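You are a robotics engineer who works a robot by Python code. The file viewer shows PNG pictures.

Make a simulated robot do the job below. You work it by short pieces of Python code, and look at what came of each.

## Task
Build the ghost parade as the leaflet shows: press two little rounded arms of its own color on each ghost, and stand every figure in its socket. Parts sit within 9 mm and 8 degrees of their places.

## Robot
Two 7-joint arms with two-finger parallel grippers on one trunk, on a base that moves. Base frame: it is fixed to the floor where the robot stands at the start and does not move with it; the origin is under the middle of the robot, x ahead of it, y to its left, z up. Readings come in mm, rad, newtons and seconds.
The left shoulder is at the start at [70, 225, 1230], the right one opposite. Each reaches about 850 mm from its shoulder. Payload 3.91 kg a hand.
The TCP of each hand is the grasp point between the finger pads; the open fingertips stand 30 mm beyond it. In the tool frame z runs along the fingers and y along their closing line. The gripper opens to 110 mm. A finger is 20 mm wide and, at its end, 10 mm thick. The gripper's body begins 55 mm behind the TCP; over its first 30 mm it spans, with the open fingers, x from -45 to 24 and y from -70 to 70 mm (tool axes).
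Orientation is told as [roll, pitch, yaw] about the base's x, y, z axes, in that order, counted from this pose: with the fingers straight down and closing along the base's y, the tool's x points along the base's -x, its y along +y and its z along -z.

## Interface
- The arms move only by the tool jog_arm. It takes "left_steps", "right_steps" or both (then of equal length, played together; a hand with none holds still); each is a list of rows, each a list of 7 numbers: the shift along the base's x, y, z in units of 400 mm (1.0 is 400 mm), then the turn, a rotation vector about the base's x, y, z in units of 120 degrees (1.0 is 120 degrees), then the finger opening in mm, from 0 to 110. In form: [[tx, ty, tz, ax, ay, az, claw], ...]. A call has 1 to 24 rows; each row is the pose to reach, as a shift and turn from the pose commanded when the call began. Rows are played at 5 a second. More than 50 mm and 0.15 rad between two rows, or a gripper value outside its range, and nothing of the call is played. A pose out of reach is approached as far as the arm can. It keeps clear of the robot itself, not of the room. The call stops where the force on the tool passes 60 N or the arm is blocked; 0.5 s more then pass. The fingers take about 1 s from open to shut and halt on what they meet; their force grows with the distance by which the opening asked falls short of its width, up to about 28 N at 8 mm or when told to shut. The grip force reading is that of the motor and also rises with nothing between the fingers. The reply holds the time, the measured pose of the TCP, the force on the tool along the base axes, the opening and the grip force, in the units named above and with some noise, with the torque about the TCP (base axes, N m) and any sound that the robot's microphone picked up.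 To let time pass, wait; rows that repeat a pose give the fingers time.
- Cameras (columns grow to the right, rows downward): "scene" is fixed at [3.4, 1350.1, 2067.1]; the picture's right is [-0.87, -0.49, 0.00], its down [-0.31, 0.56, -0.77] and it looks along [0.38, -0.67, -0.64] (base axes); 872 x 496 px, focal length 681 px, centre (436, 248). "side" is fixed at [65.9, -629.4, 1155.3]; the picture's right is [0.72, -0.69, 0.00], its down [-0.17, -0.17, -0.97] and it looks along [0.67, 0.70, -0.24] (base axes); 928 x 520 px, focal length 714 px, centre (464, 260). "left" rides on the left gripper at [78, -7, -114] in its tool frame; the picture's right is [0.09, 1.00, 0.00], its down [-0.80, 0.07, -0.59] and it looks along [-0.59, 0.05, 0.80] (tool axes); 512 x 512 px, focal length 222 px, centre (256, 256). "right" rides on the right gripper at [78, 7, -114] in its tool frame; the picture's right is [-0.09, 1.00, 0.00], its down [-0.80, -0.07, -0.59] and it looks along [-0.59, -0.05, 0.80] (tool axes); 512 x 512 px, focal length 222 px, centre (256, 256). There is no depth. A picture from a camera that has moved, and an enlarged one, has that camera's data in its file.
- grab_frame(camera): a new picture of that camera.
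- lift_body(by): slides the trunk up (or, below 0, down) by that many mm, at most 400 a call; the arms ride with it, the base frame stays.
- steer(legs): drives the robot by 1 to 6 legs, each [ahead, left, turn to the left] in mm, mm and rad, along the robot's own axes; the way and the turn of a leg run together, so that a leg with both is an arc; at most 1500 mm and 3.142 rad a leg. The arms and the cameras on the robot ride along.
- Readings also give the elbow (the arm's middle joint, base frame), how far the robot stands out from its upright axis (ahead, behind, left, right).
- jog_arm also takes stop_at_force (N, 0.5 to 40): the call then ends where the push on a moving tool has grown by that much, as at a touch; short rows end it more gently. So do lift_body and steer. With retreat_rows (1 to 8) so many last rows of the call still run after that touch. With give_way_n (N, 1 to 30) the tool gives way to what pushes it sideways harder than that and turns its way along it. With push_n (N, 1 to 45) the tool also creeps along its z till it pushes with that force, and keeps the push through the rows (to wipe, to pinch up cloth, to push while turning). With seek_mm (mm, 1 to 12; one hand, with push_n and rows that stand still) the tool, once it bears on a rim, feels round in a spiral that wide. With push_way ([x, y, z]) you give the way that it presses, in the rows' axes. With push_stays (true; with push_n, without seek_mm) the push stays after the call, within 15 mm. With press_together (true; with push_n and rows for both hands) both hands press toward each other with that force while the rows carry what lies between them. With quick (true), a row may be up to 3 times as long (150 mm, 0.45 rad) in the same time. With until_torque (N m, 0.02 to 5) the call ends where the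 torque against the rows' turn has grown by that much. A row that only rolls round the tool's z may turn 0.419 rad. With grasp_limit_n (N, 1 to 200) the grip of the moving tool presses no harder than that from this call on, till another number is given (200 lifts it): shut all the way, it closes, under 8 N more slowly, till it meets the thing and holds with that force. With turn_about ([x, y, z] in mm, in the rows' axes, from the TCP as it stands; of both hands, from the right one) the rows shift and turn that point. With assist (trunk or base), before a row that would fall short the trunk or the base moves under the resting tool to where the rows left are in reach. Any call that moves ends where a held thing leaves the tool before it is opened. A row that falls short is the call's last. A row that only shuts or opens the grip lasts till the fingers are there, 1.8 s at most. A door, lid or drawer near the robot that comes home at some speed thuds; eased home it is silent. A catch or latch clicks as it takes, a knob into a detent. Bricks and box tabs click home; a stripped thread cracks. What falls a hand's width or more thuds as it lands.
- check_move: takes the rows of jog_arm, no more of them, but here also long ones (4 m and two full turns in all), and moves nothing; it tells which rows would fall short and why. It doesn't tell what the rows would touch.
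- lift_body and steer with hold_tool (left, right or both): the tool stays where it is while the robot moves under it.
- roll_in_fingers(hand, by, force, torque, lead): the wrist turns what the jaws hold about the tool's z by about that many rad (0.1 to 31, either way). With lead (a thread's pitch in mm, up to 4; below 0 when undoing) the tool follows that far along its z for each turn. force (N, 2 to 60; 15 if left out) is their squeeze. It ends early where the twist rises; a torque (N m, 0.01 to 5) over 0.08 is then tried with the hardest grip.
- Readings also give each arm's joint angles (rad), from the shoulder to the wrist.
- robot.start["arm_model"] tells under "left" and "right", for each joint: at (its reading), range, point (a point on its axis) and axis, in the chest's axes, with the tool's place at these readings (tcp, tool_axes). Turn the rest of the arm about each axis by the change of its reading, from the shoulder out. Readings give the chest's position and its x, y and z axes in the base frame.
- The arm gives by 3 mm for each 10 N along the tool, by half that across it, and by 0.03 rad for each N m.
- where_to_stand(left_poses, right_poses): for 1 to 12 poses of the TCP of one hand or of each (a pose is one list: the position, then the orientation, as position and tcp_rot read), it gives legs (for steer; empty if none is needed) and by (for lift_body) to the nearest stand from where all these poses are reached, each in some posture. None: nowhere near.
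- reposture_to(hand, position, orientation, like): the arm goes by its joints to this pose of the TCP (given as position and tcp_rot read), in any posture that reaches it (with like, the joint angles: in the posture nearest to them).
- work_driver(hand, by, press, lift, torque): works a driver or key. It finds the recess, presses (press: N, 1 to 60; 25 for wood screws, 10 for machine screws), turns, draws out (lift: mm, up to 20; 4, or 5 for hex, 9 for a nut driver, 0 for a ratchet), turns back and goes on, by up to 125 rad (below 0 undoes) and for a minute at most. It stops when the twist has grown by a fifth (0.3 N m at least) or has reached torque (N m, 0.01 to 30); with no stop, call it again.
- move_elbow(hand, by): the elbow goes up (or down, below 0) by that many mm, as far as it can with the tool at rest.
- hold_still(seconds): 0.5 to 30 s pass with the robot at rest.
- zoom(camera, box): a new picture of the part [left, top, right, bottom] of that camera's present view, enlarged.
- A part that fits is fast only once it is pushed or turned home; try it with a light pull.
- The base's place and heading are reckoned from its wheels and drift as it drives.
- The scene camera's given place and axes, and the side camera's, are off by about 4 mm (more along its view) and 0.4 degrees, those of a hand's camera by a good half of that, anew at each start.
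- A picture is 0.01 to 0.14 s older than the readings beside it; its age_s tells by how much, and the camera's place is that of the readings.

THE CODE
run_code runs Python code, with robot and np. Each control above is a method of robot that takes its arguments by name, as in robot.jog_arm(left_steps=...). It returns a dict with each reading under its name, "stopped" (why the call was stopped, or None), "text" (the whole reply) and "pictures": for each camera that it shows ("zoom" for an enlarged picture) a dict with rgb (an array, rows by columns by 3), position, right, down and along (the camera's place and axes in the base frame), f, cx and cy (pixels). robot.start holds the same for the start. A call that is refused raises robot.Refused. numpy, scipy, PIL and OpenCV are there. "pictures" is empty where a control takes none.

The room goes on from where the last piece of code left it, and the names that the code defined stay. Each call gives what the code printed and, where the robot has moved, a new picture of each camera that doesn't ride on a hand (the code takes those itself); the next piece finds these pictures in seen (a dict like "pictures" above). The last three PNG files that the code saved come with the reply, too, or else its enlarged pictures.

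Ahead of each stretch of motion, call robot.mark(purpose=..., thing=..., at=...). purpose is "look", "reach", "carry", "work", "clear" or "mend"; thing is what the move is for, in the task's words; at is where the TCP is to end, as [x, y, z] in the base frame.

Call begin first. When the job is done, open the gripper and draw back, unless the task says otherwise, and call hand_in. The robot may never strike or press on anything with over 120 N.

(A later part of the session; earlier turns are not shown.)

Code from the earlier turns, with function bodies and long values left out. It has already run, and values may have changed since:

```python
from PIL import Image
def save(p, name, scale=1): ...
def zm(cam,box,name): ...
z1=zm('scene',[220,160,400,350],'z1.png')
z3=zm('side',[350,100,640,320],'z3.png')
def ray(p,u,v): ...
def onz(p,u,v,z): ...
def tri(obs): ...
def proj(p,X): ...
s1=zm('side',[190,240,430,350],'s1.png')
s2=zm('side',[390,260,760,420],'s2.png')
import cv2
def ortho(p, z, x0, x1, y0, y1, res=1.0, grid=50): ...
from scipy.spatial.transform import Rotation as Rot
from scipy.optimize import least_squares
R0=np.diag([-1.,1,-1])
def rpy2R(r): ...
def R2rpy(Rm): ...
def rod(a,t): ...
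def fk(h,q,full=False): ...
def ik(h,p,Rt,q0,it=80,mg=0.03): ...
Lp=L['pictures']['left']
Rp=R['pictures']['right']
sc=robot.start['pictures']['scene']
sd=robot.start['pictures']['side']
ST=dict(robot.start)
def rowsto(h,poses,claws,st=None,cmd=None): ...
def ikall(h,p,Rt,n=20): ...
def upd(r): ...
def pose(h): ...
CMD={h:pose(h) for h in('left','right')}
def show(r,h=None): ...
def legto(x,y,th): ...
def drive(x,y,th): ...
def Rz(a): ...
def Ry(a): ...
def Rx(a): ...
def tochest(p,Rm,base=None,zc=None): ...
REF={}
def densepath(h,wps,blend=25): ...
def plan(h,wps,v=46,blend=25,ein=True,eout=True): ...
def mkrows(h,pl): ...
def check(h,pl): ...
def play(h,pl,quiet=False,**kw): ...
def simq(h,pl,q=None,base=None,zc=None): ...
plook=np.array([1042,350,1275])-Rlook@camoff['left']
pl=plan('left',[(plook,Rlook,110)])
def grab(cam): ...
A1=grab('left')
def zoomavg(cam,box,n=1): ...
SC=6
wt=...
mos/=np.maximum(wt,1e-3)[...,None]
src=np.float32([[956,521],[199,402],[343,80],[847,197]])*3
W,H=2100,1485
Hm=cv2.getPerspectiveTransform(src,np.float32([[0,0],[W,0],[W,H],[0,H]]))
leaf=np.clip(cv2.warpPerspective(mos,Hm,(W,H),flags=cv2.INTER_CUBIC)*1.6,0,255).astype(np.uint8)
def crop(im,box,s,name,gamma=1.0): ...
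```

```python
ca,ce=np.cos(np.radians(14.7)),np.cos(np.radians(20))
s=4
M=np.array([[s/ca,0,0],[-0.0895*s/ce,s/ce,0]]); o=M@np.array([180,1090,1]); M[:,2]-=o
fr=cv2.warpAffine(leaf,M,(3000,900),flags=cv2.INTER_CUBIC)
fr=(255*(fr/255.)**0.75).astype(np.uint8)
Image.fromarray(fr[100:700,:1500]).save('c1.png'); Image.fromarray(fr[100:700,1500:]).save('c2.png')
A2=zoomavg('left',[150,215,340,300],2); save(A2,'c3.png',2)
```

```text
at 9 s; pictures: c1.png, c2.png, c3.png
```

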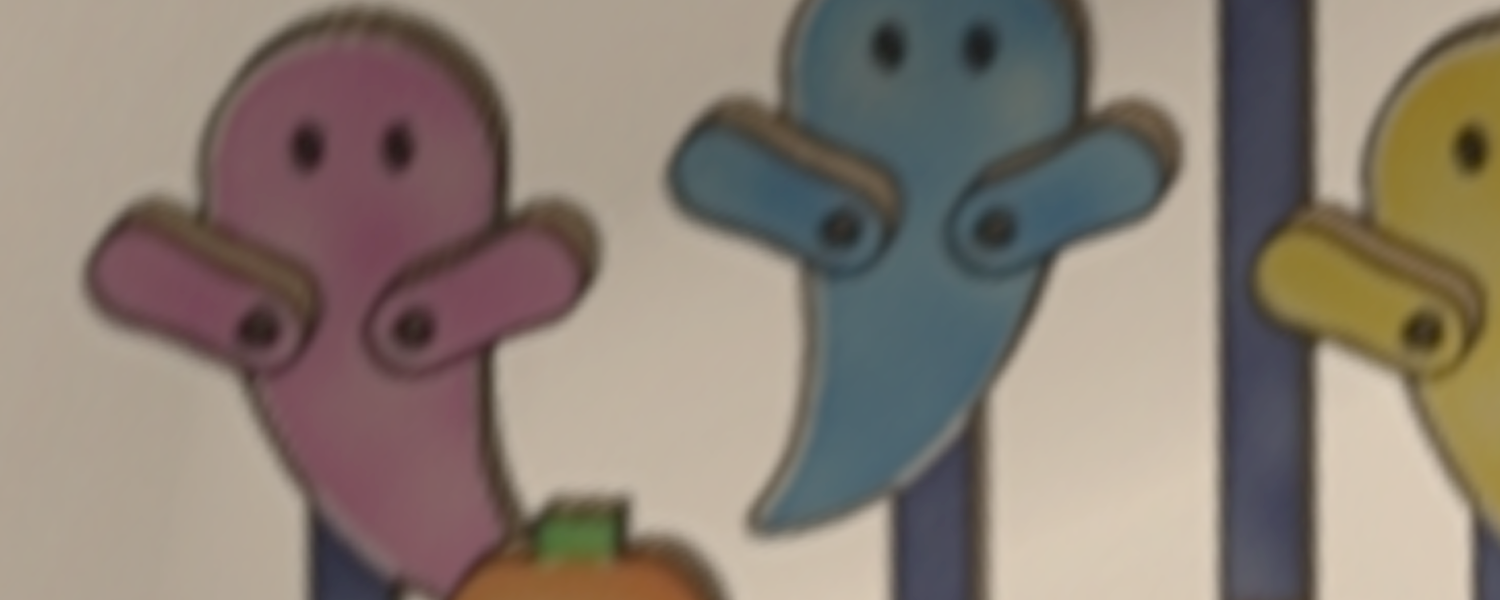

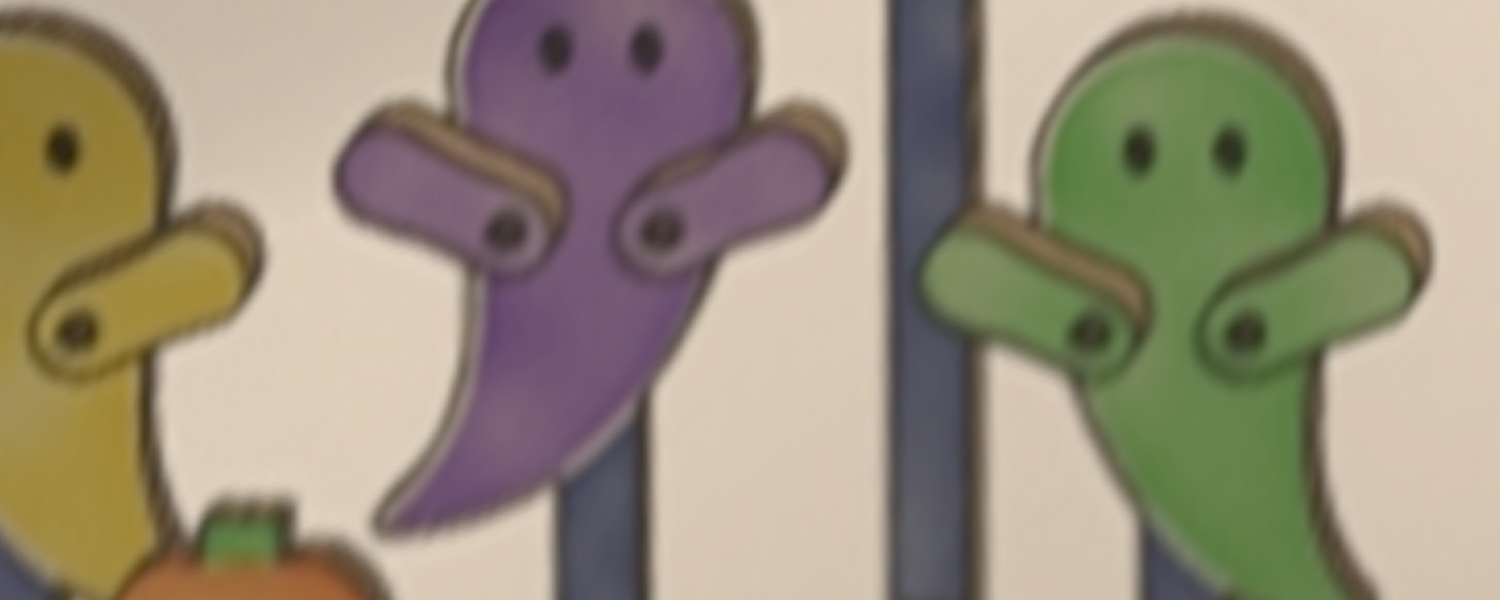

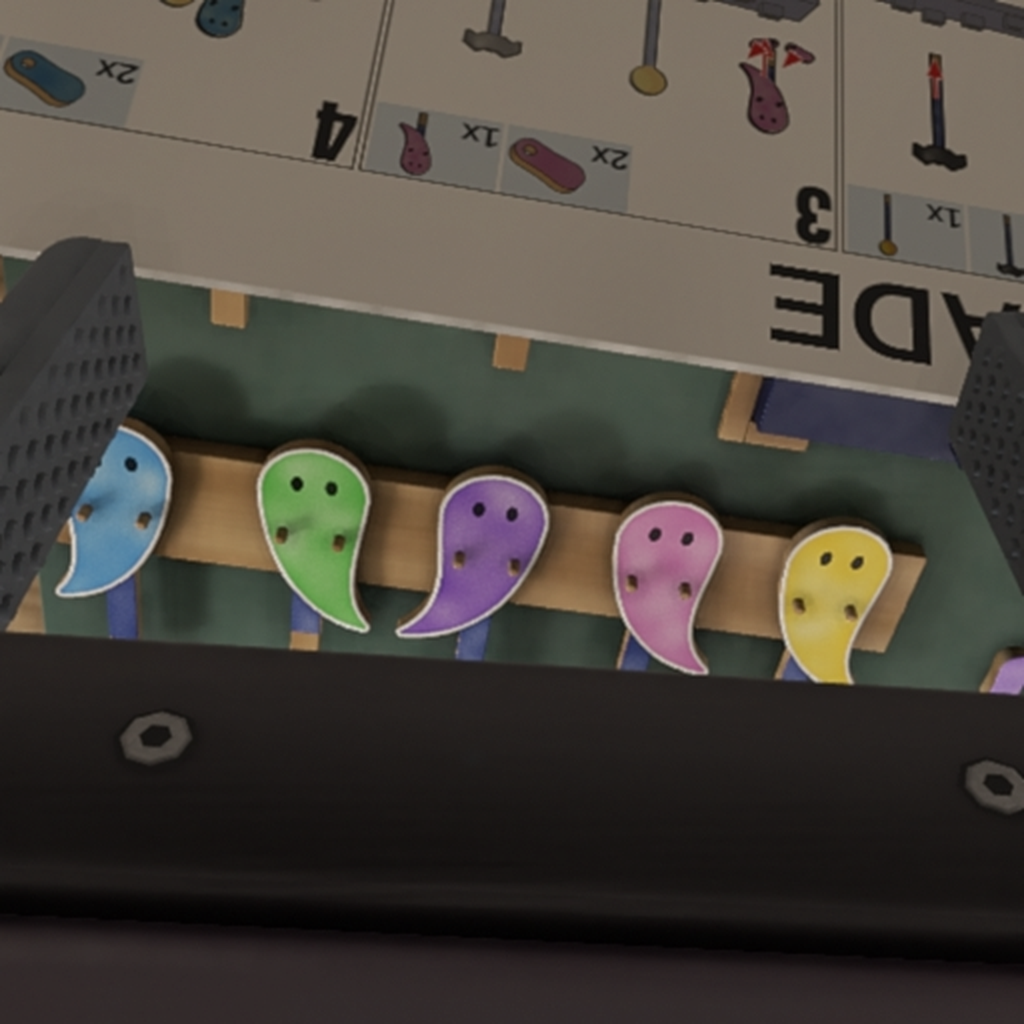

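```python
D=np.radians
TY=D(-2.7)
def RR_(yaw,beta=0): return Rz(D(yaw))@Ry(D(beta))@R0
def tipto(pt,Rm,d=30): return np.array(pt,float)-Rm[:,2]*d
def chain(h,keys,base,zc,q0,verbose=True):
    q=np.array(q0); p,Rm=fk(h,q); C=Rz(base[2]); c=np.array([base[0],base[1],zc])+C@np.array([9,0,0])
    p=C@p+c; Rm=C@Rm; res=[]
    for nm,p1,R1 in keys:
        rv=Rot.from_matrix(R1@Rm.T).as_rotvec(); n=int(max(np.linalg.norm(np.array(p1)-p)/40,np.linalg.norm(rv)/0.14))+1; w=0
        for u in np.linspace(0,1,n+1)[1:]:
            q,e=ik(h,*tochest(p+(np.array(p1)-p)*u,Rot.from_rotvec(rv*u).as_matrix()@Rm,base,zc),q,mg=0.01,it=40); w=max(w,e)
        pts=fk(h,q,True)[2]@C.T+c
        if verbose: print(f'{nm:10s} e={e:.3f} worst={w:.3f}',q,'elbow',pts[3].round(),'j5',pts[4].round())
        res.append((e,w)); p,Rm=np.array(p1,float),R1
    return res,q
b=40
keys=[('pre',[850,-100,1050],RR_(-130,0)),
 ('moon',tipto([925,-85,806],RR_(-92.7,b)),RR_(-92.7,b)),
 ('up',[880,-80,980],RR_(-80,b-20)),
 ('moonS',tipto([850,45,920],RR_(-2.7,b-90)),RR_(-2.7,b-90)),
 ('up',[800,-80,1000],RR_(-50,-10)),
 ('bat',tipto([1005,-85,806],RR_(-92.7,b)),RR_(-92.7,b)),
 ('up',[920,-120,980],RR_(-80,b-20)),
 ('batS',tipto([840,-155,920],RR_(-2.7,b-90)),RR_(-2.7,b-90)),
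 ('pinkA',[690,-5,832],RR_(-3)),
 ('pinkG',[680,275,860],RR_(62)),
 ('mid',[750,-250,1000],RR_(0)),
 ('pinkB',[1015,-270,832],RR_(-25)),
 ('mid',[750,-250,1000],RR_(-40)),
 ('pinkG2',[680,250,860],RR_(-68)),
 ('pinkpick',tipto([705,265,820],RR_(-2.7,30)),RR_(-2.7,30)),
 ('pinkS',tipto([830,195,950],RR_(-2.7,-60)),RR_(-2.7,-60)),
 ('mid',[750,-250,1050],RR_(-60)),
 ('blueB',[1020,-210,832],RR_(-118)),
]
for base,zc in (([220,-200,-1.05],1230),([220,-250,-0.85],1230),([220,-200,-1.05],1310)):
    print(base,zc); chain('left',keys,base,zc,ST['left_joint angles'])
```

```text
[220, -200, -1.05] 1230
pre        e=0.000 worst=0.459 [ 0.83  2.18 -0.99  1.83 -1.41  0.37  0.15] elbow [ 617.   70. 1346.] j5 [ 830. -118. 1310.]
moon       e=0.108 worst=0.108 [-1.14  2.14 -0.    1.32 -1.12  0.29  1.18] elbow [ 748. -162. 1281.] j5 [ 891. -261. 1054.]
up         e=0.001 worst=0.001 [ 0.03  2.11 -0.69  1.67 -1.23  0.36  1.14] elbow [ 686.  -31. 1374.] j5 [ 873. -182. 1221.]
moonS      e=0.000 worst=0.001 [ 0.91  2.56 -2.21  2.15  0.37 -0.3   1.86] elbow [ 508.  109. 1368.] j5 [ 632.   76. 1112.]
up         e=0.161 worst=0.161 [-1.14  2.56 -1.59  1.94  1.46  0.14  2.36] elbow [ 717. -250. 1331.] j5 [ 774.   16. 1242.]
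bat        e=0.230 worst=0.230 [-1.14  2.17 -0.1   1.17 -1.02  0.42  1.08] elbow [ 747. -169. 1283.] j5 [ 930. -241. 1076.]
up         e=0.000 worst=0.124 [-0.31  2.06 -0.36  1.44 -1.29  0.42  1.1 ] elbow [ 713.  -70. 1355.] j5 [ 911. -224. 1218.]
batS       e=0.000 worst=0.001 [ 0.7   2.19 -1.68  2.41  0.02 -0.93  2.27] elbow [ 623.   64. 1349.] j5 [ 665. -101. 1120.]
pinkA      e=0.000 worst=0.000 [ 0.57  2.22 -1.88  2.16 -0.32 -0.02  2.38] elbow [ 621.   55. 1368.] j5 [ 691.   -4. 1097.]
pinkG      e=0.000 worst=0.000 [ 0.93  2.37 -2.45  1.47 -0.23  0.54  2.99] elbow [ 554.  107. 1342.] j5 [ 667.  238. 1114.]
mid        e=0.029 worst=0.029 [ 0.83  1.87 -0.85  2.17 -1.46  0.18  2.99] elbow [ 681.   32. 1290.] j5 [ 744. -246. 1263.]
pinkB      e=0.001 worst=0.001 [ 1.13  0.89 -0.58  0.04 -1.27 -0.63  1.1 ] elbow [ 740. -201. 1163.] j5 [1013. -226. 1083.]
mid        e=0.000 worst=0.001 [ 0.76  1.87 -0.78  2.19 -1.45  0.18  2.34] elbow [ 684.   28. 1294.] j5 [ 737. -251. 1264.]
pinkG2     e=0.000 worst=0.000 [ 0.91  2.41 -2.38  1.56 -0.29  0.48  0.71] elbow [ 546.  107. 1350.] j5 [ 669.  217. 1117.]
pinkpick   e=0.003 worst=0.003 [ 0.63  1.77 -2.56  1.05 -0.07  1.06  2.28] elbow [ 687.   31. 1260.] j5 [ 794.  210. 1064.]
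pinkS      e=0.002 worst=0.002 [ 0.95  2.56 -2.56  1.77  0.83  0.02  1.91] elbow [ 499.  116. 1358.] j5 [ 575.  205. 1097.]
mid        e=0.000 worst=0.596 [ 0.15  2.53 -0.51  2.27 -0.74  0.56  2.18] elbow [ 596.  -45. 1471.] j5 [ 710. -247. 1303.]
blueB      e=0.070 worst=0.070 [-1.14  2.18 -0.26  1.06 -0.12  0.75  1.07] elbow [ 747. -168. 1284.] j5 [ 954. -203. 1090.]
[220, -250, -0.85] 1230
pre        e=0.426 worst=0.426 [ 2.4   1.4  -2.56  1.29 -1.46  0.19 -0.01] elbow [ 693.   -4. 1265.] j5 [ 928. -164. 1236.]
moon       e=0.000 worst=0.340 [ 1.59  0.91 -2.55  1.04 -1.32  0.08  0.96] elbow [ 738. -151. 1219.] j5 [ 911. -277. 1030.]
up         e=0.250 worst=0.250 [ 2.15  1.31 -2.56  1.26 -1.46  0.06  0.9 ] elbow [ 707.  -29. 1265.] j5 [ 930. -182. 1173.]
moonS      e=0.000 worst=0.262 [ 1.25  2.56 -2.06  2.11  0.01 -0.25  1.67] elbow [ 420.  136. 1296.] j5 [ 628.   74. 1110.]
up         e=0.000 worst=0.000 [ 0.69  2.31 -1.13  2.09 -0.88  0.34  1.61] elbow [ 538.   83. 1381.] j5 [ 751.  -61. 1257.]
bat        e=0.339 worst=0.339 [-1.14  2.35 -0.05  1.19 -1.06  0.45  1.04] elbow [ 730. -165. 1301.] j5 [ 920. -236. 1100.]
up         e=0.000 worst=0.207 [-0.67  2.42 -0.3   1.47 -0.88  0.67  1.29] elbow [ 690. -137. 1392.] j5 [ 893. -223. 1209.]
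batS       e=0.001 worst=0.001 [ 0.32  2.1  -1.26  2.38 -0.   -0.89  2.34] elbow [ 615.   48. 1359.] j5 [ 664. -105. 1123.]
pinkA      e=0.000 worst=0.000 [ 0.17  2.13 -1.47  2.12 -0.26  0.03  2.42] elbow [ 621.   35. 1372.] j5 [ 688.   -6. 1097.]
pinkG      e=0.000 worst=0.001 [ 0.79  2.19 -2.24  1.41 -0.24  0.57  2.99] elbow [ 546.  103. 1335.] j5 [ 667.  237. 1113.]
mid        e=0.001 worst=0.001 [ 0.06  1.78 -0.06  2.14 -1.46  0.17  2.99] elbow [ 669.   24. 1292.] j5 [ 737. -252. 1264.]
pinkB      e=0.186 worst=0.186 [-1.14  2.37  0.    1.14 -0.38  0.71  2.58] elbow [ 729. -172. 1303.] j5 [ 930. -256. 1118.]
mid        e=0.000 worst=0.063 [-0.16  2.5  -0.32  2.22 -0.6   0.44  2.52] elbow [ 612.  -78. 1462.] j5 [ 718. -247. 1258.]
pinkG2     e=0.000 worst=0.000 [ 0.25  2.03 -2.15  1.51  0.31  0.51  1.13] elbow [ 618.   55. 1343.] j5 [ 655.  223. 1116.]
pinkpick   e=0.001 worst=0.001 [-0.    1.65 -1.64  0.86 -0.66  1.08  1.81] elbow [ 662.   42. 1235.] j5 [ 816.  195. 1049.]
pinkS      e=0.000 worst=0.001 [ 1.04  2.51 -2.32  1.75  0.59  0.11  1.8 ] elbow [ 441.  124. 1337.] j5 [ 574.  199. 1096.]
mid        e=0.000 worst=0.099 [ 0.11  1.92 -0.02  2.15 -1.46  0.34  1.95] elbow [ 655.   22. 1335.] j5 [ 725. -254. 1311.]
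blueB      e=0.149 worst=0.149 [-1.14  2.24  0.05  1.1  -0.48  0.66  0.77] elbow [ 731. -136. 1291.] j5 [ 940. -210. 1111.]
[220, -200, -1.05] 1310
pre        e=0.000 worst=0.332 [ 1.15  2.06 -1.35  1.81 -1.38  0.15  0.14] elbow [ 633.   81. 1365.] j5 [ 842. -108. 1314.]
moon       e=0.000 worst=0.001 [ 0.9   1.05 -1.62  0.71 -1.38 -0.28  0.77] elbow [ 733. -142. 1207.] j5 [ 931. -262. 1039.]
up         e=0.000 worst=0.003 [ 0.01  1.88 -0.69  1.57 -1.23  0.18  1.14] elbow [ 710.  -21. 1390.] j5 [ 885. -176. 1226.]
moonS      e=0.000 worst=0.000 [ 0.92  2.18 -2.45  1.96  0.68 -0.43  1.92] elbow [ 601.   93. 1397.] j5 [ 638.   84. 1113.]
up         e=0.000 worst=0.000 [ 0.33  2.36 -1.41  2.11 -0.28  0.23  1.79] elbow [ 617.   13. 1499.] j5 [ 755.  -53. 1258.]
bat        e=0.001 worst=0.001 [ 0.79  0.82 -0.4   0.05 -0.67 -1.16 -0.49] elbow [ 718. -187. 1176.] j5 [ 967. -198. 1037.]
up         e=0.046 worst=0.046 [ 0.01  0.5   0.81  1.53  0.   -2.   -1.24] elbow [ 595.  -89. 1055.] j5 [ 862. -161. 1127.]
batS       e=0.000 worst=0.013 [-0.43 -0.39  0.91  2.22 -0.06 -0.79  0.16] elbow [ 313. -109. 1047.] j5 [ 598. -135. 1055.]
pinkA      e=0.000 worst=0.000 [-0.87  0.2   1.07  1.82 -1.45 -0.74  1.59] elbow [ 412.   73. 1116.] j5 [ 693.   46. 1077.]
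pinkG      e=0.000 worst=0.000 [-1.02  0.37  1.52  0.99 -1.4  -0.51  1.89] elbow [ 447.  112. 1167.] j5 [ 655.  301. 1116.]
mid        e=0.048 worst=0.117 [-1.14  1.37  0.99  2.08 -1.46 -0.15  2.94] elbow [ 691.   27. 1282.] j5 [ 762. -249. 1253.]
pinkB      e=0.303 worst=0.303 [-1.14  2.21 -0.2   1.19 -0.17  0.64  2.73] elbow [ 746. -177. 1367.] j5 [ 926. -231. 1152.]
mid        e=0.000 worst=0.184 [-0.4   2.53 -0.55  2.21 -0.25  0.25  2.66] elbow [ 662. -157. 1525.] j5 [ 732. -246. 1263.]
pinkG2     e=0.001 worst=0.001 [-0.51  1.53 -1.99  1.29  0.94  0.14  1.64] elbow [ 700.   15. 1289.] j5 [ 670.  247. 1124.]
pinkpick   e=0.000 worst=0.001 [-0.68  1.31 -1.56  0.61  0.72  1.05  2.99] elbow [ 668.   42. 1235.] j5 [ 777.  252. 1075.]
pinkS      e=0.074 worst=0.074 [-1.14  1.54 -1.32  1.43  1.46 -0.81  2.45] elbow [ 698.   18. 1294.] j5 [ 634.  233. 1118.]
mid        e=0.000 worst=0.086 [-0.16  2.54 -0.57  2.25 -0.43  0.36  2.26] elbow [ 634. -110. 1545.] j5 [ 724. -246. 1310.]
blueB      e=0.254 worst=0.254 [-1.14  1.95  0.09  1.13 -0.55  0.52  0.68] elbow [ 748. -110. 1340.] j5 [ 938. -196. 1145.]
at 9 s; pictures: none, as the robot has not moved
```

```python
so_sc=dict(pink=(625,276),pk1=(687,265),blue=(678,225),moon=(683,192),yellow=(729,177),pk2=(787,167),purple=(776,131),bat=(778,103))
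so_sd=dict(pink=(163,112),pk1=(161,143),blue=(273,147),moon=(367,156),yellow=(399,186),pk2=(413,227),purple=(546,232),bat=(661,244),green=(717,286))
for k in so_sc: print(k,tri([(z1,*so_sc[k]),(s2,*so_sd[k])]))
save(REF['sc_gh'],'c1.png',1.7); save(REF['sc_st'],'c2.png',1.7)
g=zoomavg('left',[215,225,300,290],3); A3=g
Image.fromarray(ortho(g,823,600,760,220,470,0.2,10)).save('c3.png')
```

```text
pink (array([827.44, 185.15, 836.7 ]), [5.5, 5.5])
pk1 (array([780.25, 137.09, 835.94]), [5.7, 5.7])
blue (array([823.64,  84.03, 835.7 ]), [5.7, 5.7])
moon (array([849.12,  31.43, 835.93]), [6.0, 6.0])
yellow (array([818.45, -18.02, 835.58]), [6.3, 6.3])
pk2 (array([770.49, -66.81, 835.2 ]), [6.4, 6.4])
purple (array([ 814.18, -120.57,  835.52]), [6.1, 6.1])
bat (array([ 840.2 , -172.44,  835.21]), [6.8, 6.8])
at 9 s; pictures: c1.png, c2.png, c3.png
```

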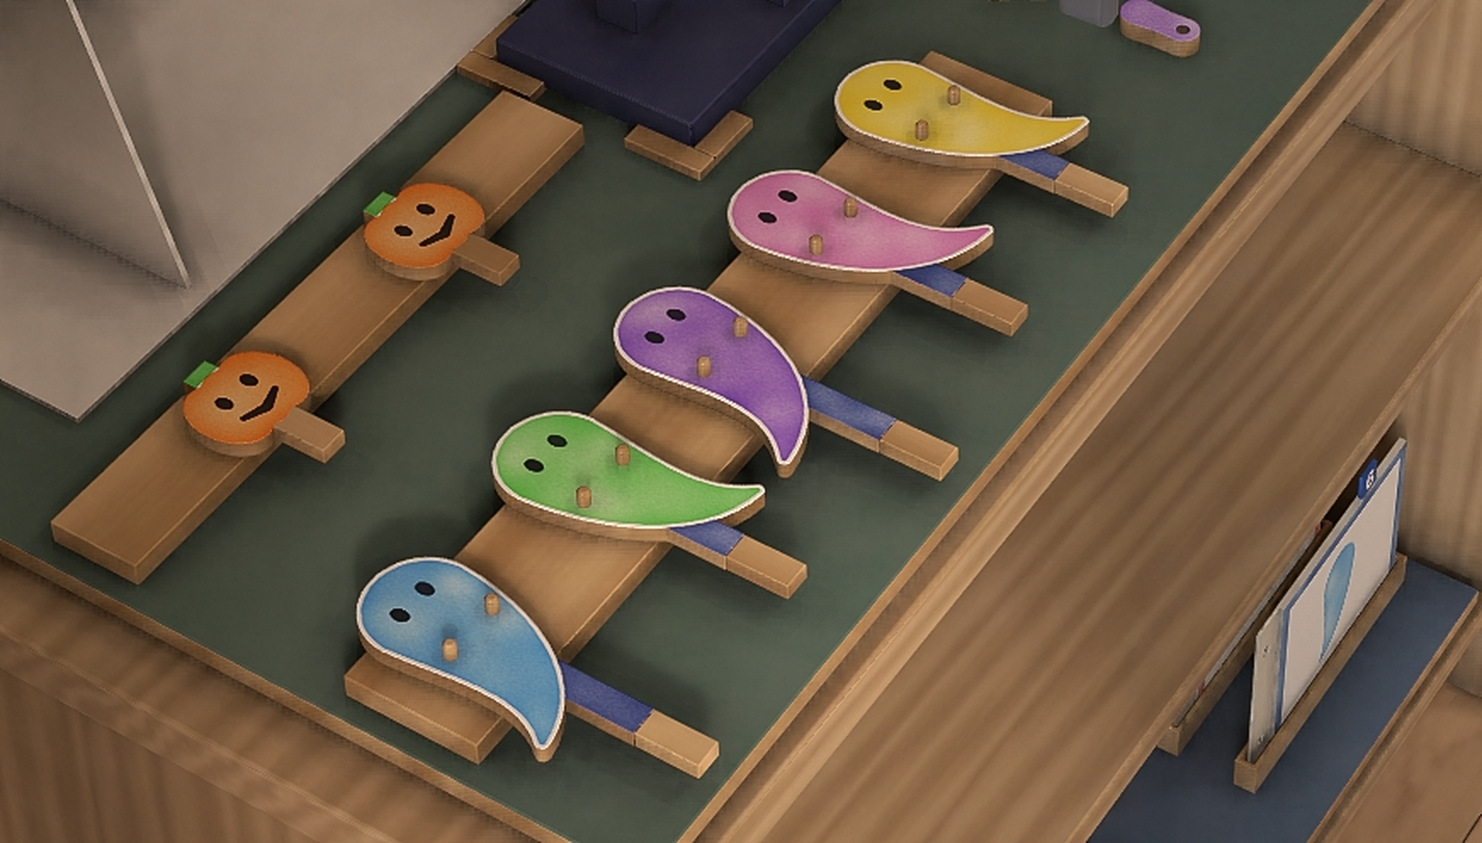

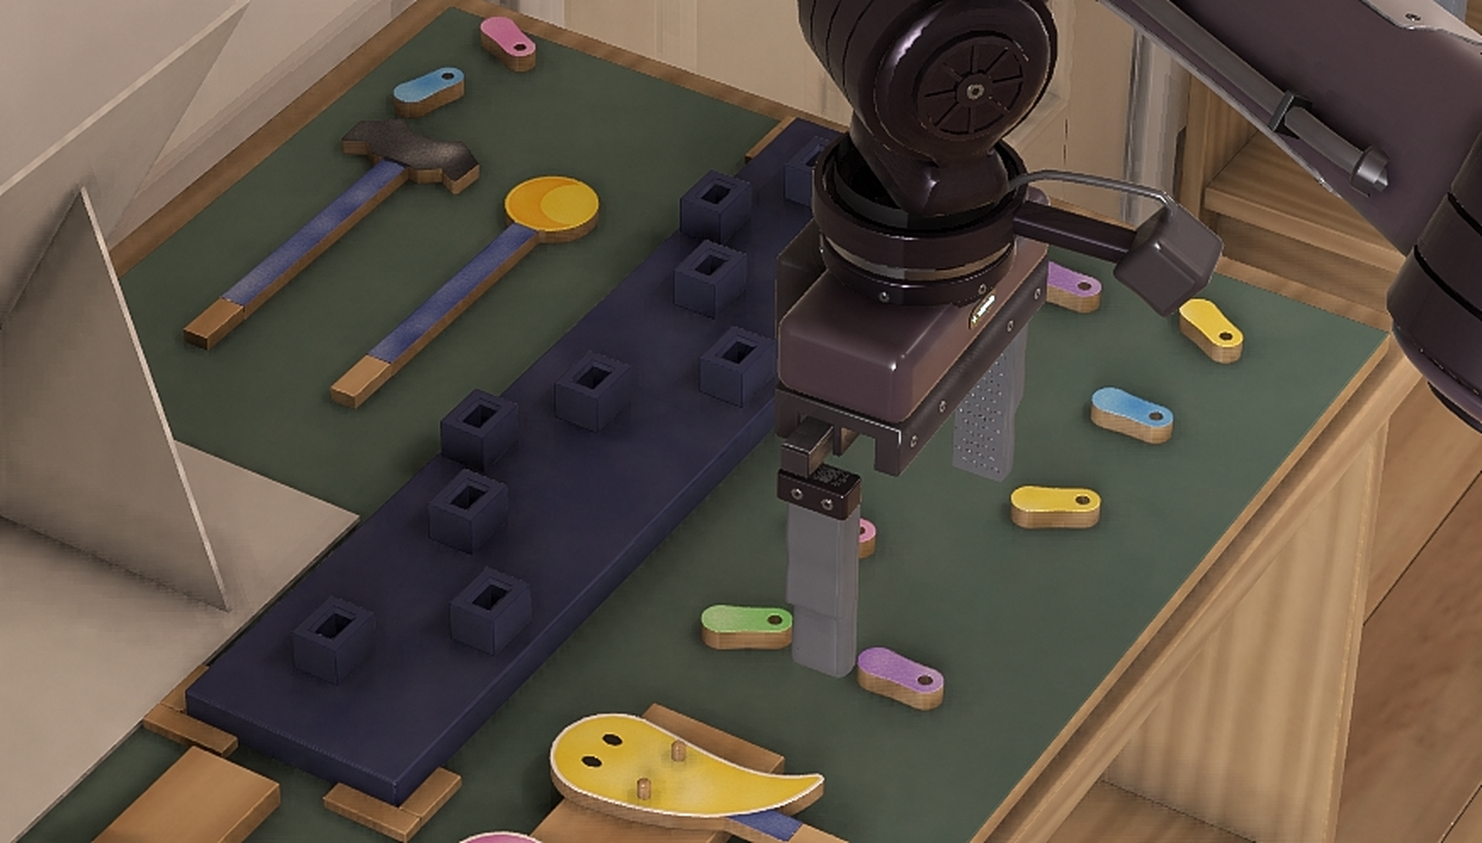

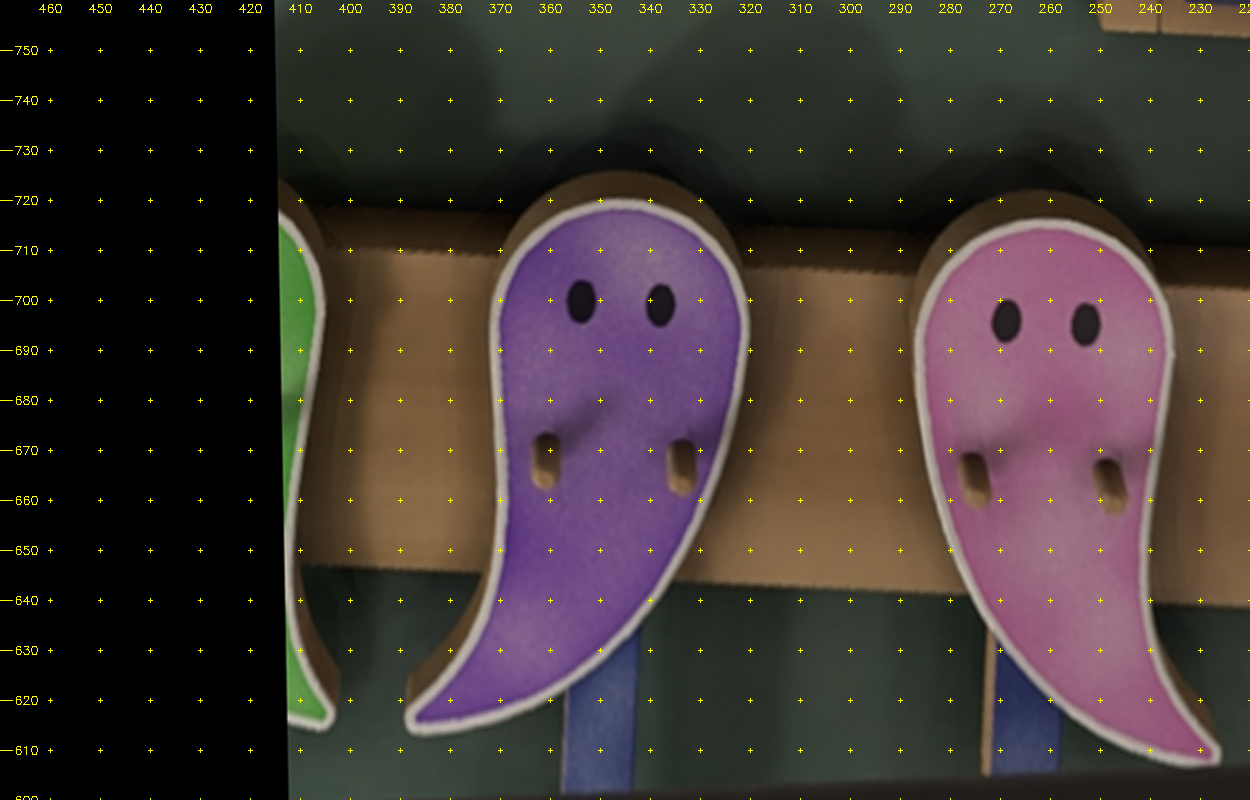

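```python
OBS=[]   # (pic, camname, stand, point, u, v, sigma_px)
def add(p,cam,stand,pts,s=1.0,sig=1.0):
    for k,(u,v) in pts.items(): OBS.append((p,cam,stand,k,u/s,v/s,sig))
add(REF['sc_gh'],'scene',0,dict(yeL=(873,105),yeR=(892,85),pieL=(767,217),pieR=(787,196),pueL=(654,337),pueR=(676,315),geL=(534,465),geR=(557,441),beL=(400,615),beR=(424,589),
  ytL=(1113,203),ytR=(1128,189),pitL=(1012,321),pitR=(1027,306),putL=(941,466),putR=(958,450),gtL=(789,583),gtR=(806,566),btL=(701,763),btR=(718,744),
  k1tL=(503,271),k1tR=(519,256),k2tL=(328,447),k2tR=(344,432)),1.7,0.8)
add(s1,'side',0,dict(beL=(347,148),beR=(363,155),geL=(448,186),geR=(465,192),pueL=(546,224),pueR=(565,231),pieL=(654,266),pieR=(675,274),yeL=(776,314),yeR=(798,324),
  btL=(62,204),btR=(73,210),gtL=(193,238),gtR=(205,245),putL=(242,291),putR=(255,298),pitL=(386,331),pitR=(401,339),ytL=(499,386),ytR=(518,396),
  k1tL=(691,191),k1tR=(705,196),k2tL=(552,142),k2tR=(565,146)),1,1.0)
add(REF['sc_st'],'scene',0,dict(pinkB=(520,47),blueB=(448,76),purpleB=(1083,287),yellowB=(1226,336),blueA=(1155,416),yellowA=(1083,500),greenA=(775,620),purpleA=(925,680),
  mtF=(332,384),mtN=(354,395),atF=(184,327),atN=(206,338)),1.7,0.8)
add(s2,'side',0,dict(purpleA=(10,293),greenA=(120,259),pinkA=(208,296),yellowA=(193,379),blueA=(304,431),yellowB=(431,491),purpleB=(548,435),mtF=(482,179),mtN=(467,183),atF=(567,152),atN=(552,156)),1,1.0)
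add(REF['sd_far'],'side',0,dict(blueB=(677,264),pinkB=(762,301)),1,1.0)
add(z1,'scene',0,{'S'+k:v for k,v in so_sc.items()},1,1.5); add(s2,'side',0,{'S'+k:v for k,v in so_sd.items() if k!='green'},1,1.5)
Rp['tcp']=(np.array(robot.start['right_position']),rpy2R(robot.start['right_tcp_rot'])); Lp['tcp']=(np.array(robot.start['left_position']),rpy2R(robot.start['left_tcp_rot']))
add(Rp,'right',0,dict(yellowB=(442,443),blueA=(513,441),yellowA=(586,438),purpleB=(451,505),pinkA=(648,500),purpleA=(733,436),yeR=(820,510),yeL=(833,509),pieR=(897,508),pieL=(912,508)),2,0.7)
add(Lp,'left',0,dict(yeL=(398,482),yeR=(383,481),pieR=(463,489),pieL=(478,490),pueR=(540,497),pueL=(554,498),geR=(614,505),geL=(629,506),blueA=(21,355),yellowA=(103,363),purpleA=(265,385),pinkA=(206,446)),2,0.7)
add(A2,'left',1,dict(beR=(130,464),geL=(297,484),geR=(331,488),pueL=(478,509),pueR=(512,514),pieL=(654,535),pieR=(687,539),yeL=(825,558),yeR=(857,562)),2,0.7)
CAL={c:np.zeros(6) for c in('scene','side','left','right')}; ODO={0:np.zeros(3),1:np.zeros(3)}; PT={}
PIV=np.array([700.,100,0])
def camRT(p,cal,odo=None):
    Rc=np.array([p['right'],p['down'],p['along']],float).T
    U,_,Vt=np.linalg.svd(Rc); Rc=U@Vt
    c=np.array(p['position'],float)+Rc@cal[:3]; Rc=Rc@Rot.from_rotvec(cal[3:]).as_matrix()
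    if odo is not None:
        Z=Rz(odo[2]); c=Z@(c-PIV)+PIV+np.r_[odo[:2],0]; Rc=Z@Rc
    return c,Rc
def fix(p,cam,stand=None):
    """calibrated copy of a picture; stand=None keeps the robot's own (odometry) frame"""
    c,Rc=camRT(p,CAL[cam],ODO[stand] if (stand is not None and cam in('left','right')) else None)
    q=dict(p); q.update(position=c,right=Rc[:,0],down=Rc[:,1],along=Rc[:,2]); return q
def BA(verbose=True,ppos=0.4,prot=0.001):
    names=sorted({o[3] for o in OBS}); names=[n for n in names if len({id(o[0]) for o in OBS if o[3]==n})>1]
    obs=[o for o in OBS if o[3] in names]
    for n in names:
        if n not in PT: PT[n]=tri([(fix(o[0],o[1],o[2]),o[4],o[5]) for o in obs if o[3]==n])[0]
    cams=list(CAL); sts=[s for s in ODO if s!=0]
    pics={}
    for o in obs: pics.setdefault(id(o[0]),(o[0],o[1],o[2],[]))[3].append(o)
    hp=[k for k in pics if pics[k][1] in('left','right')]
    x0=np.r_[np.concatenate([CAL[c] for c in cams]),np.concatenate([ODO[s] for s in sts]),np.zeros(6*len(hp)),np.concatenate([PT[n] for n in names])]
    a=6*len(cams); b=a+3*len(sts); c_=b+6*len(hp); ni={n:i for i,n in enumerate(names)}
    pri=np.r_[[4,4,6,.007,.007,.007]*2,[2.3,2.3,3.5,.004,.004,.004]*2,[15,15,.02]*len(sts),[ppos]*3*0,np.tile([ppos]*3+[prot]*3,len(hp))]
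    pk={k:(np.array([ni[o[3]] for o in v[3]]),np.array([[o[4],o[5]] for o in v[3]]),np.array([o[6] for o in v[3]])) for k,v in pics.items()}
    def res(x):
        P=x[c_:].reshape(-1,3); out=[]
        for k,(p,cam,st,_) in pics.items():
            cal=x[6*cams.index(cam):6*cams.index(cam)+6]; odo=None
            if cam in('left','right'):
                cal=cal+x[b+6*hp.index(k):b+6*hp.index(k)+6]
                if st!=0: odo=x[a+3*sts.index(st):a+3*sts.index(st)+3]
            c,Rc=camRT(p,cal,odo); ii,uv,sg=pk[k]; d=(P[ii]-c)@Rc
            out.append(((d[:,:2]/d[:,2:]*p['f']+[p['cx'],p['cy']]-uv)/sg[:,None]).ravel())
        return np.r_[np.concatenate(out),x[:c_]/pri]
    r=least_squares(res,x0,x_scale=np.r_[pri,np.ones(3*len(names))],loss='soft_l1',f_scale=2,max_nfev=30)
    x=r.x
    for i,c in enumerate(cams): CAL[c]=x[6*i:6*i+6]
    for i,s in enumerate(sts): ODO[s]=x[a+3*i:a+3*i+3]
    for n in names: PT[n]=x[c_+3*ni[n]:c_+3*ni[n]+3]
    sd_=np.sqrt(np.diag(np.linalg.inv(r.jac.T@r.jac)))
    if verbose:
        for i,c in enumerate(cams): print(c,CAL[c][:3],np.degrees(CAL[c][3:]),'+-',sd_[6*i:6*i+3],np.degrees(sd_[6*i+3:6*i+6]))
        for s in sts: print('odo',s,ODO[s][:2],np.degrees(ODO[s][2]).round(2))
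        oo=[o for v in pics.values() for o in v[3]]; e=np.linalg.norm(r.fun[:2*len(oo)].reshape(-1,2),axis=1)
        print('rms',np.sqrt((e**2).mean()).round(2),'worst',[(oo[i][1],oo[i][3],e[i].round(1)) for i in np.argsort(-e)[:5]])
BA()
for k,v in PT.items(): print(k,v.round(1))
```

```text
scene [ 0.14 -0.2   0.97] [ 0.3   0.1  -0.01] +- [3.64 3.62 5.23] [0.12 0.12 0.18]
side [-3.43  0.41 -0.78] [-0.09  0.09  0.16] +- [3.12 3.17 4.01] [0.18 0.16 0.2 ]
left [ 0.75 -0.97  1.68] [0.1  0.01 0.25] +- [1.89 1.97 2.48] [0.2  0.18 0.16]
right [-1.14  1.85 -0.74] [-0.15  0.18 -0.32] +- [1.98 2.06 2.51] [0.22 0.2  0.18]
odo 1 [2.79 0.68] 0.12
rms 0.47 worst [('right', 'purpleA', np.float64(1.4)), ('scene', 'ytR', np.float64(1.2)), ('right', 'pieR', np.float64(1.1)), ('left', 'yeR', np.float64(1.1)), ('right', 'pieL', np.float64(1.1))]
Sbat [ 836.3 -177.1  840.2]
Sblue [820.2  78.4 839.8]
Smoon [845.6  26.  840.1]
Spink [824.3 179.1 840.5]
Spk1 [777.1 131.1 840. ]
Spk2 [766.8 -72.1 840. ]
Spurple [ 810.2 -125.4  840.1]
Syellow [814.9 -23.4 840.1]
atF [1022.8    4.6  808.9]
atN [1008.9    6.6  808.8]
beL [709.4 530.3 821.3]
beR [709.  514.6 820.9]
blueA [ 592.4 -154.1  811.4]
blueB [1023.1 -234.6  811.2]
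btL [568.7 533.6 820.7]
btR [568.3 522.3 820.1]
geL [707.7 438.6 820.9]
geR [707. 423. 821.]
greenA [677.   57.7 811.3]
gtL [584.6 441.8 821.1]
gtR [583.9 430.3 820.4]
k1tL [780.9 352.6 821.2]
k1tR [780.3 341.5 821.1]
k2tL [786.6 471.6 821.1]
k2tR [786.5 461.1 820.8]
mtF [937.    8.6 809.4]
mtN [923.8  10.4 809.2]
pieL [699.6 269.2 821.5]
pieR [698.9 253.5 821.5]
pinkA [673.5 -13.9 811.3]
pinkB [1004.7 -275.4  811.5]
pitL [576.7 272.5 821.4]
pitR [576.1 260.9 820.9]
pueL [703.9 354.  821.1]
pueR [702.9 338.2 821.2]
purpleA [602.8  61.  811.2]
purpleB [ 664.4 -229.4  811.1]
putL [562.7 358.4 821.1]
putR [561.8 346.7 820.8]
yeL [695.8 184.4 821.3]
yeR [694.8 168.9 821.3]
yellowA [595.1 -82.6 811.6]
yellowB [ 588.4 -226.1  811.5]
ytL [572.5 188.3 821.5]
ytR [572.1 175.9 820.8]
at 9 s; pictures: none, as the robot has not moved
```

```python
Image.fromarray(ortho(fix(REF['sc_st'],'scene'),810,880,1130,-340,60,0.28,20)).save('c1.png')
Image.fromarray(ortho(fix(REF['sc_gh'],'scene'),821,550,880,130,600,0.3,20)).save('c2.png')
zg=zoomavg('scene',[195,290,330,367],2)
Image.fromarray(ortho(fix(zg,'scene'),811.3,870,1150,400,640,0.28,20)).save('c3.png')
print(onz(fix(sc,'scene'),245,478,0))
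f1,f3=fix(z1,'scene'),fix(z3,'side')
print('top right(-y)',tri([(f1,589,26),(f3,584,95)]))
print('top left(+y)',tri([(f1,309,244),(f3,206,67)]))
print('brace R top',tri([(f1,523,102),(f3,520,169)]))
print('brace L top',tri([(f1,358,234),(f3,300,139)]))
print('brace L foot',tri([(f1,431,410),(f3,246,394)]))
print('switch',tri([(fix(sc,'scene'),371,69),(fix(sd,'side'),799,51)]))
print('cab',tri([(fix(Lp,'left'),821/2,378/2),(fix(sc,'scene'),381,433),(fix(sd,'side'),184,291)]),onz(fix(Rp,'right'),348/2,366/2,791))
```

```text
[1197.3   533.78    0.  ]
top right(-y) (array([ 920.62,   77.57, 1065.05]), [0.5, 0.5])
top left(+y) (array([ 938.95,  493.77, 1064.51]), [1.0, 1.0])
brace R top (array([ 952.03,  159.02, 1007.73]), [0.1, 0.1])
brace L top (array([ 964.65,  408.96, 1007.77]), [1.5, 1.5])
brace L foot (array([905.93, 412.45, 805.53]), [0.4, 0.4])
switch (array([1098.88, -218.19, 1194.24]), [2.2, 2.2])
cab (array([557.58, 608.42, 786.11]), [1.2, 2.7, 2.3]) [ 510.57 -304.92  791.  ]
at 9 s; pictures: c1.png, c2.png, c3.png
```

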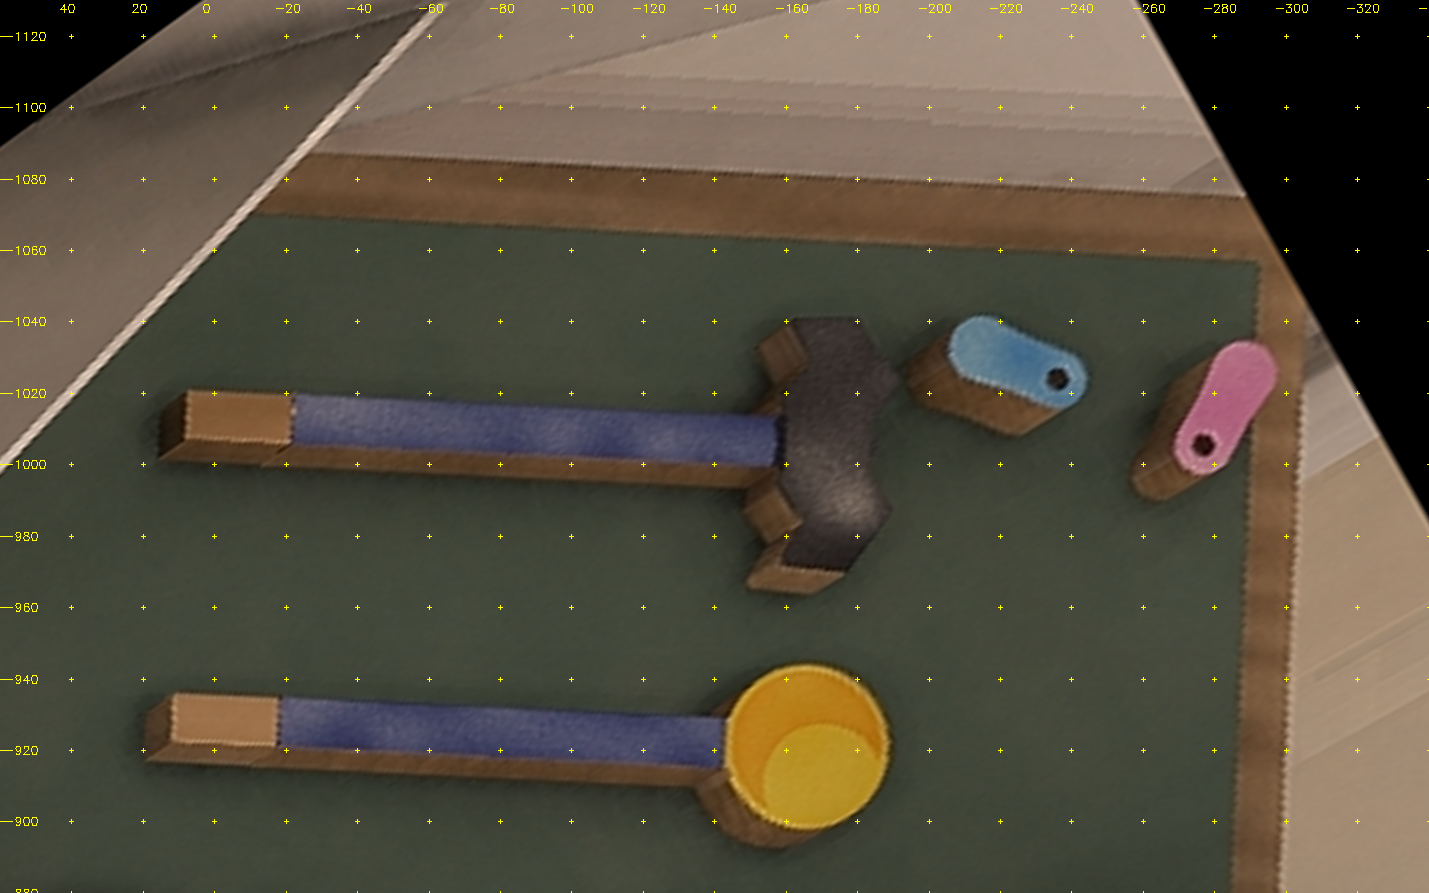

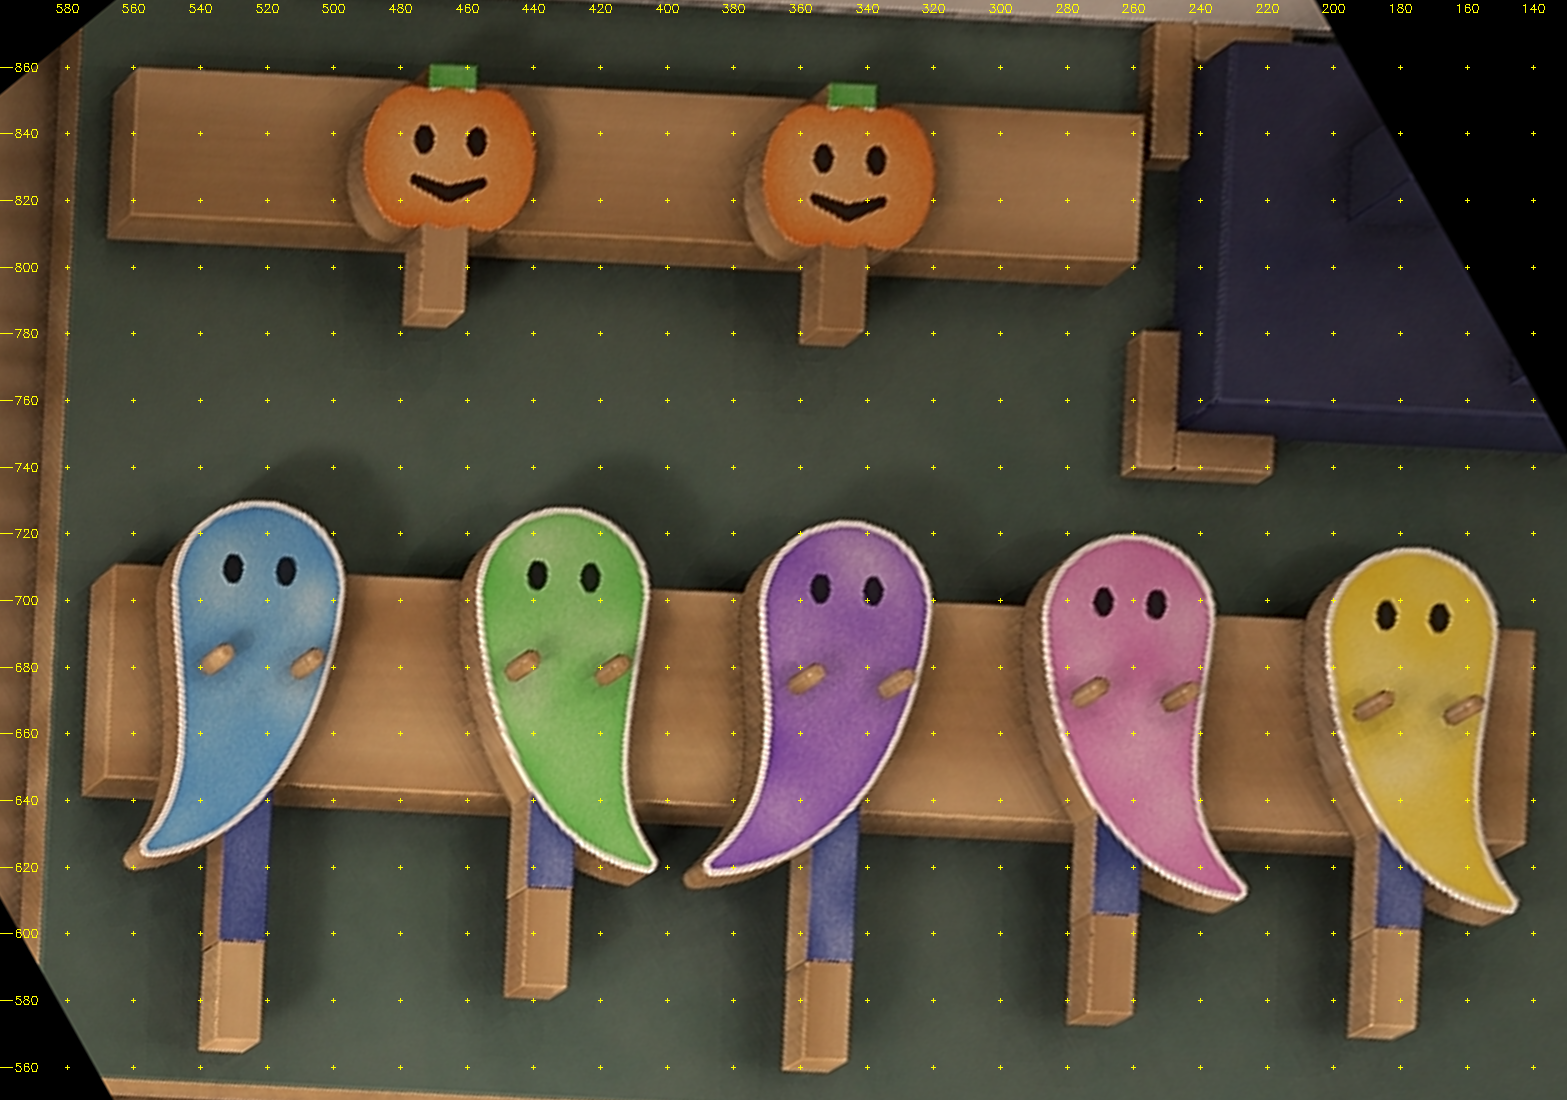

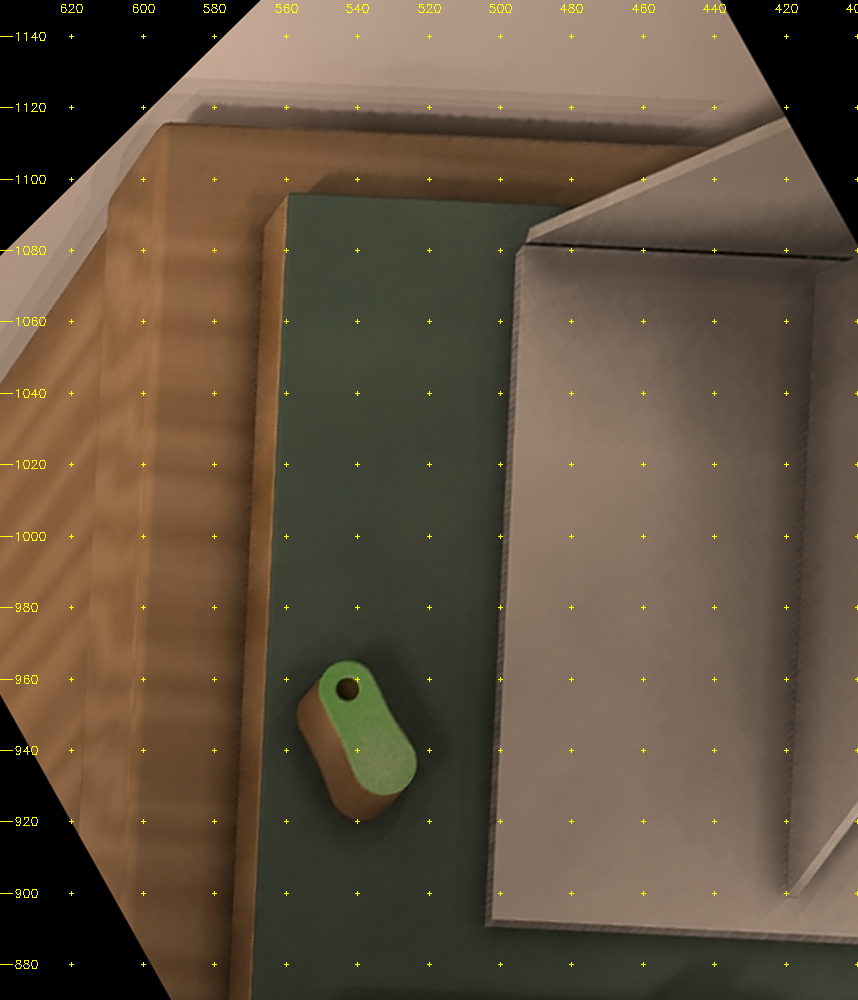

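```python
def intool(p,cam):
    """picture with its pose expressed in the tool frame"""
    q=fix(p,cam); t,Rt=p['tcp']
    q['position']=Rt.T@(q['position']-t)
    for k in('right','down','along'): q[k]=Rt.T@q[k]
    return q
def onplane(p,u,v,n,d):
    o,r=ray(p,u,v); n=np.array(n,float); return o+r*(d-o@n)/(r@n)
Rt_=intool(Rp,'right')
for nm,u,v in [('rail low L',185,585),('rail low R',822,547),('rail up L',113,682),('rail up R',893,640),('house L',0,840),('house R',1023,810),('house lowL',112,700),('house lowR',880,660)]:
    print(nm,[onplane(Rt_,u/2,v/2,[1,0,0],x) for x in (24,)])
def toolview(p,t,Rt,axis,off,rng_=(-130,130,-330,40),res=0.4):
    a=np.arange(rng_[0],rng_[1],res); z=np.arange(rng_[2],rng_[3],res); Z,A=np.meshgrid(z,a,indexing='ij')
    P=np.stack([np.full_like(A,off),A,Z] if axis=='x' else [A,np.full_like(A,off),Z],-1)@Rt.T+t
    uv=proj(p,P).astype(np.float32); im=np.ascontiguousarray(cv2.remap(np.asarray(p['rgb']),uv[...,0]-.5,uv[...,1]-.5,cv2.INTER_CUBIC))
    im=(255*(im/255.)**0.6).astype(np.uint8)
    for zz in range(-320,40,20):
        r=int((zz-rng_[2])/res); cv2.putText(im,str(zz),(0,r+4),0,0.4,(255,255,0),1)
        for aa in range(-120,130,20): cv2.drawMarker(im,(int((aa-rng_[0])/res),r),(255,255,0),0,5,1)
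    for aa in range(-120,130,20): cv2.putText(im,str(aa),(int((aa-rng_[0])/res)-10,10),0,0.4,(255,255,0),1)
    return im
i1=toolview(fix(sd,'side'),*Rp['tcp'],'x',24); i2=toolview(fix(sd,'side'),*Rp['tcp'],'y',-65)
i3=toolview(fix(REF['sc_st'],'scene'),*Lp['tcp'],'y',0)
Image.fromarray(np.hstack([i1,i2,i3])).save('c1.png')
zz=zoomavg('scene',[225,50,385,215],1); save(zz,'c2.png',1.5)
```

```text
rail low L [array([ 24.  , -57.7 , -60.07])]
rail low R [array([ 24.  ,  52.4 , -59.96])]
rail up L [array([ 24.  , -56.58, -79.26])]
rail up R [array([ 24.  ,  51.42, -78.56])]
house L [array([ 24.  , -54.97, -98.33])]
house R [array([ 24.  ,  50.4 , -98.37])]
house lowL [array([ 24.  , -54.56, -82.11])]
house lowR [array([ 24.  ,  47.92, -81.43])]
at 9 s; pictures: c1.png, c2.png
```

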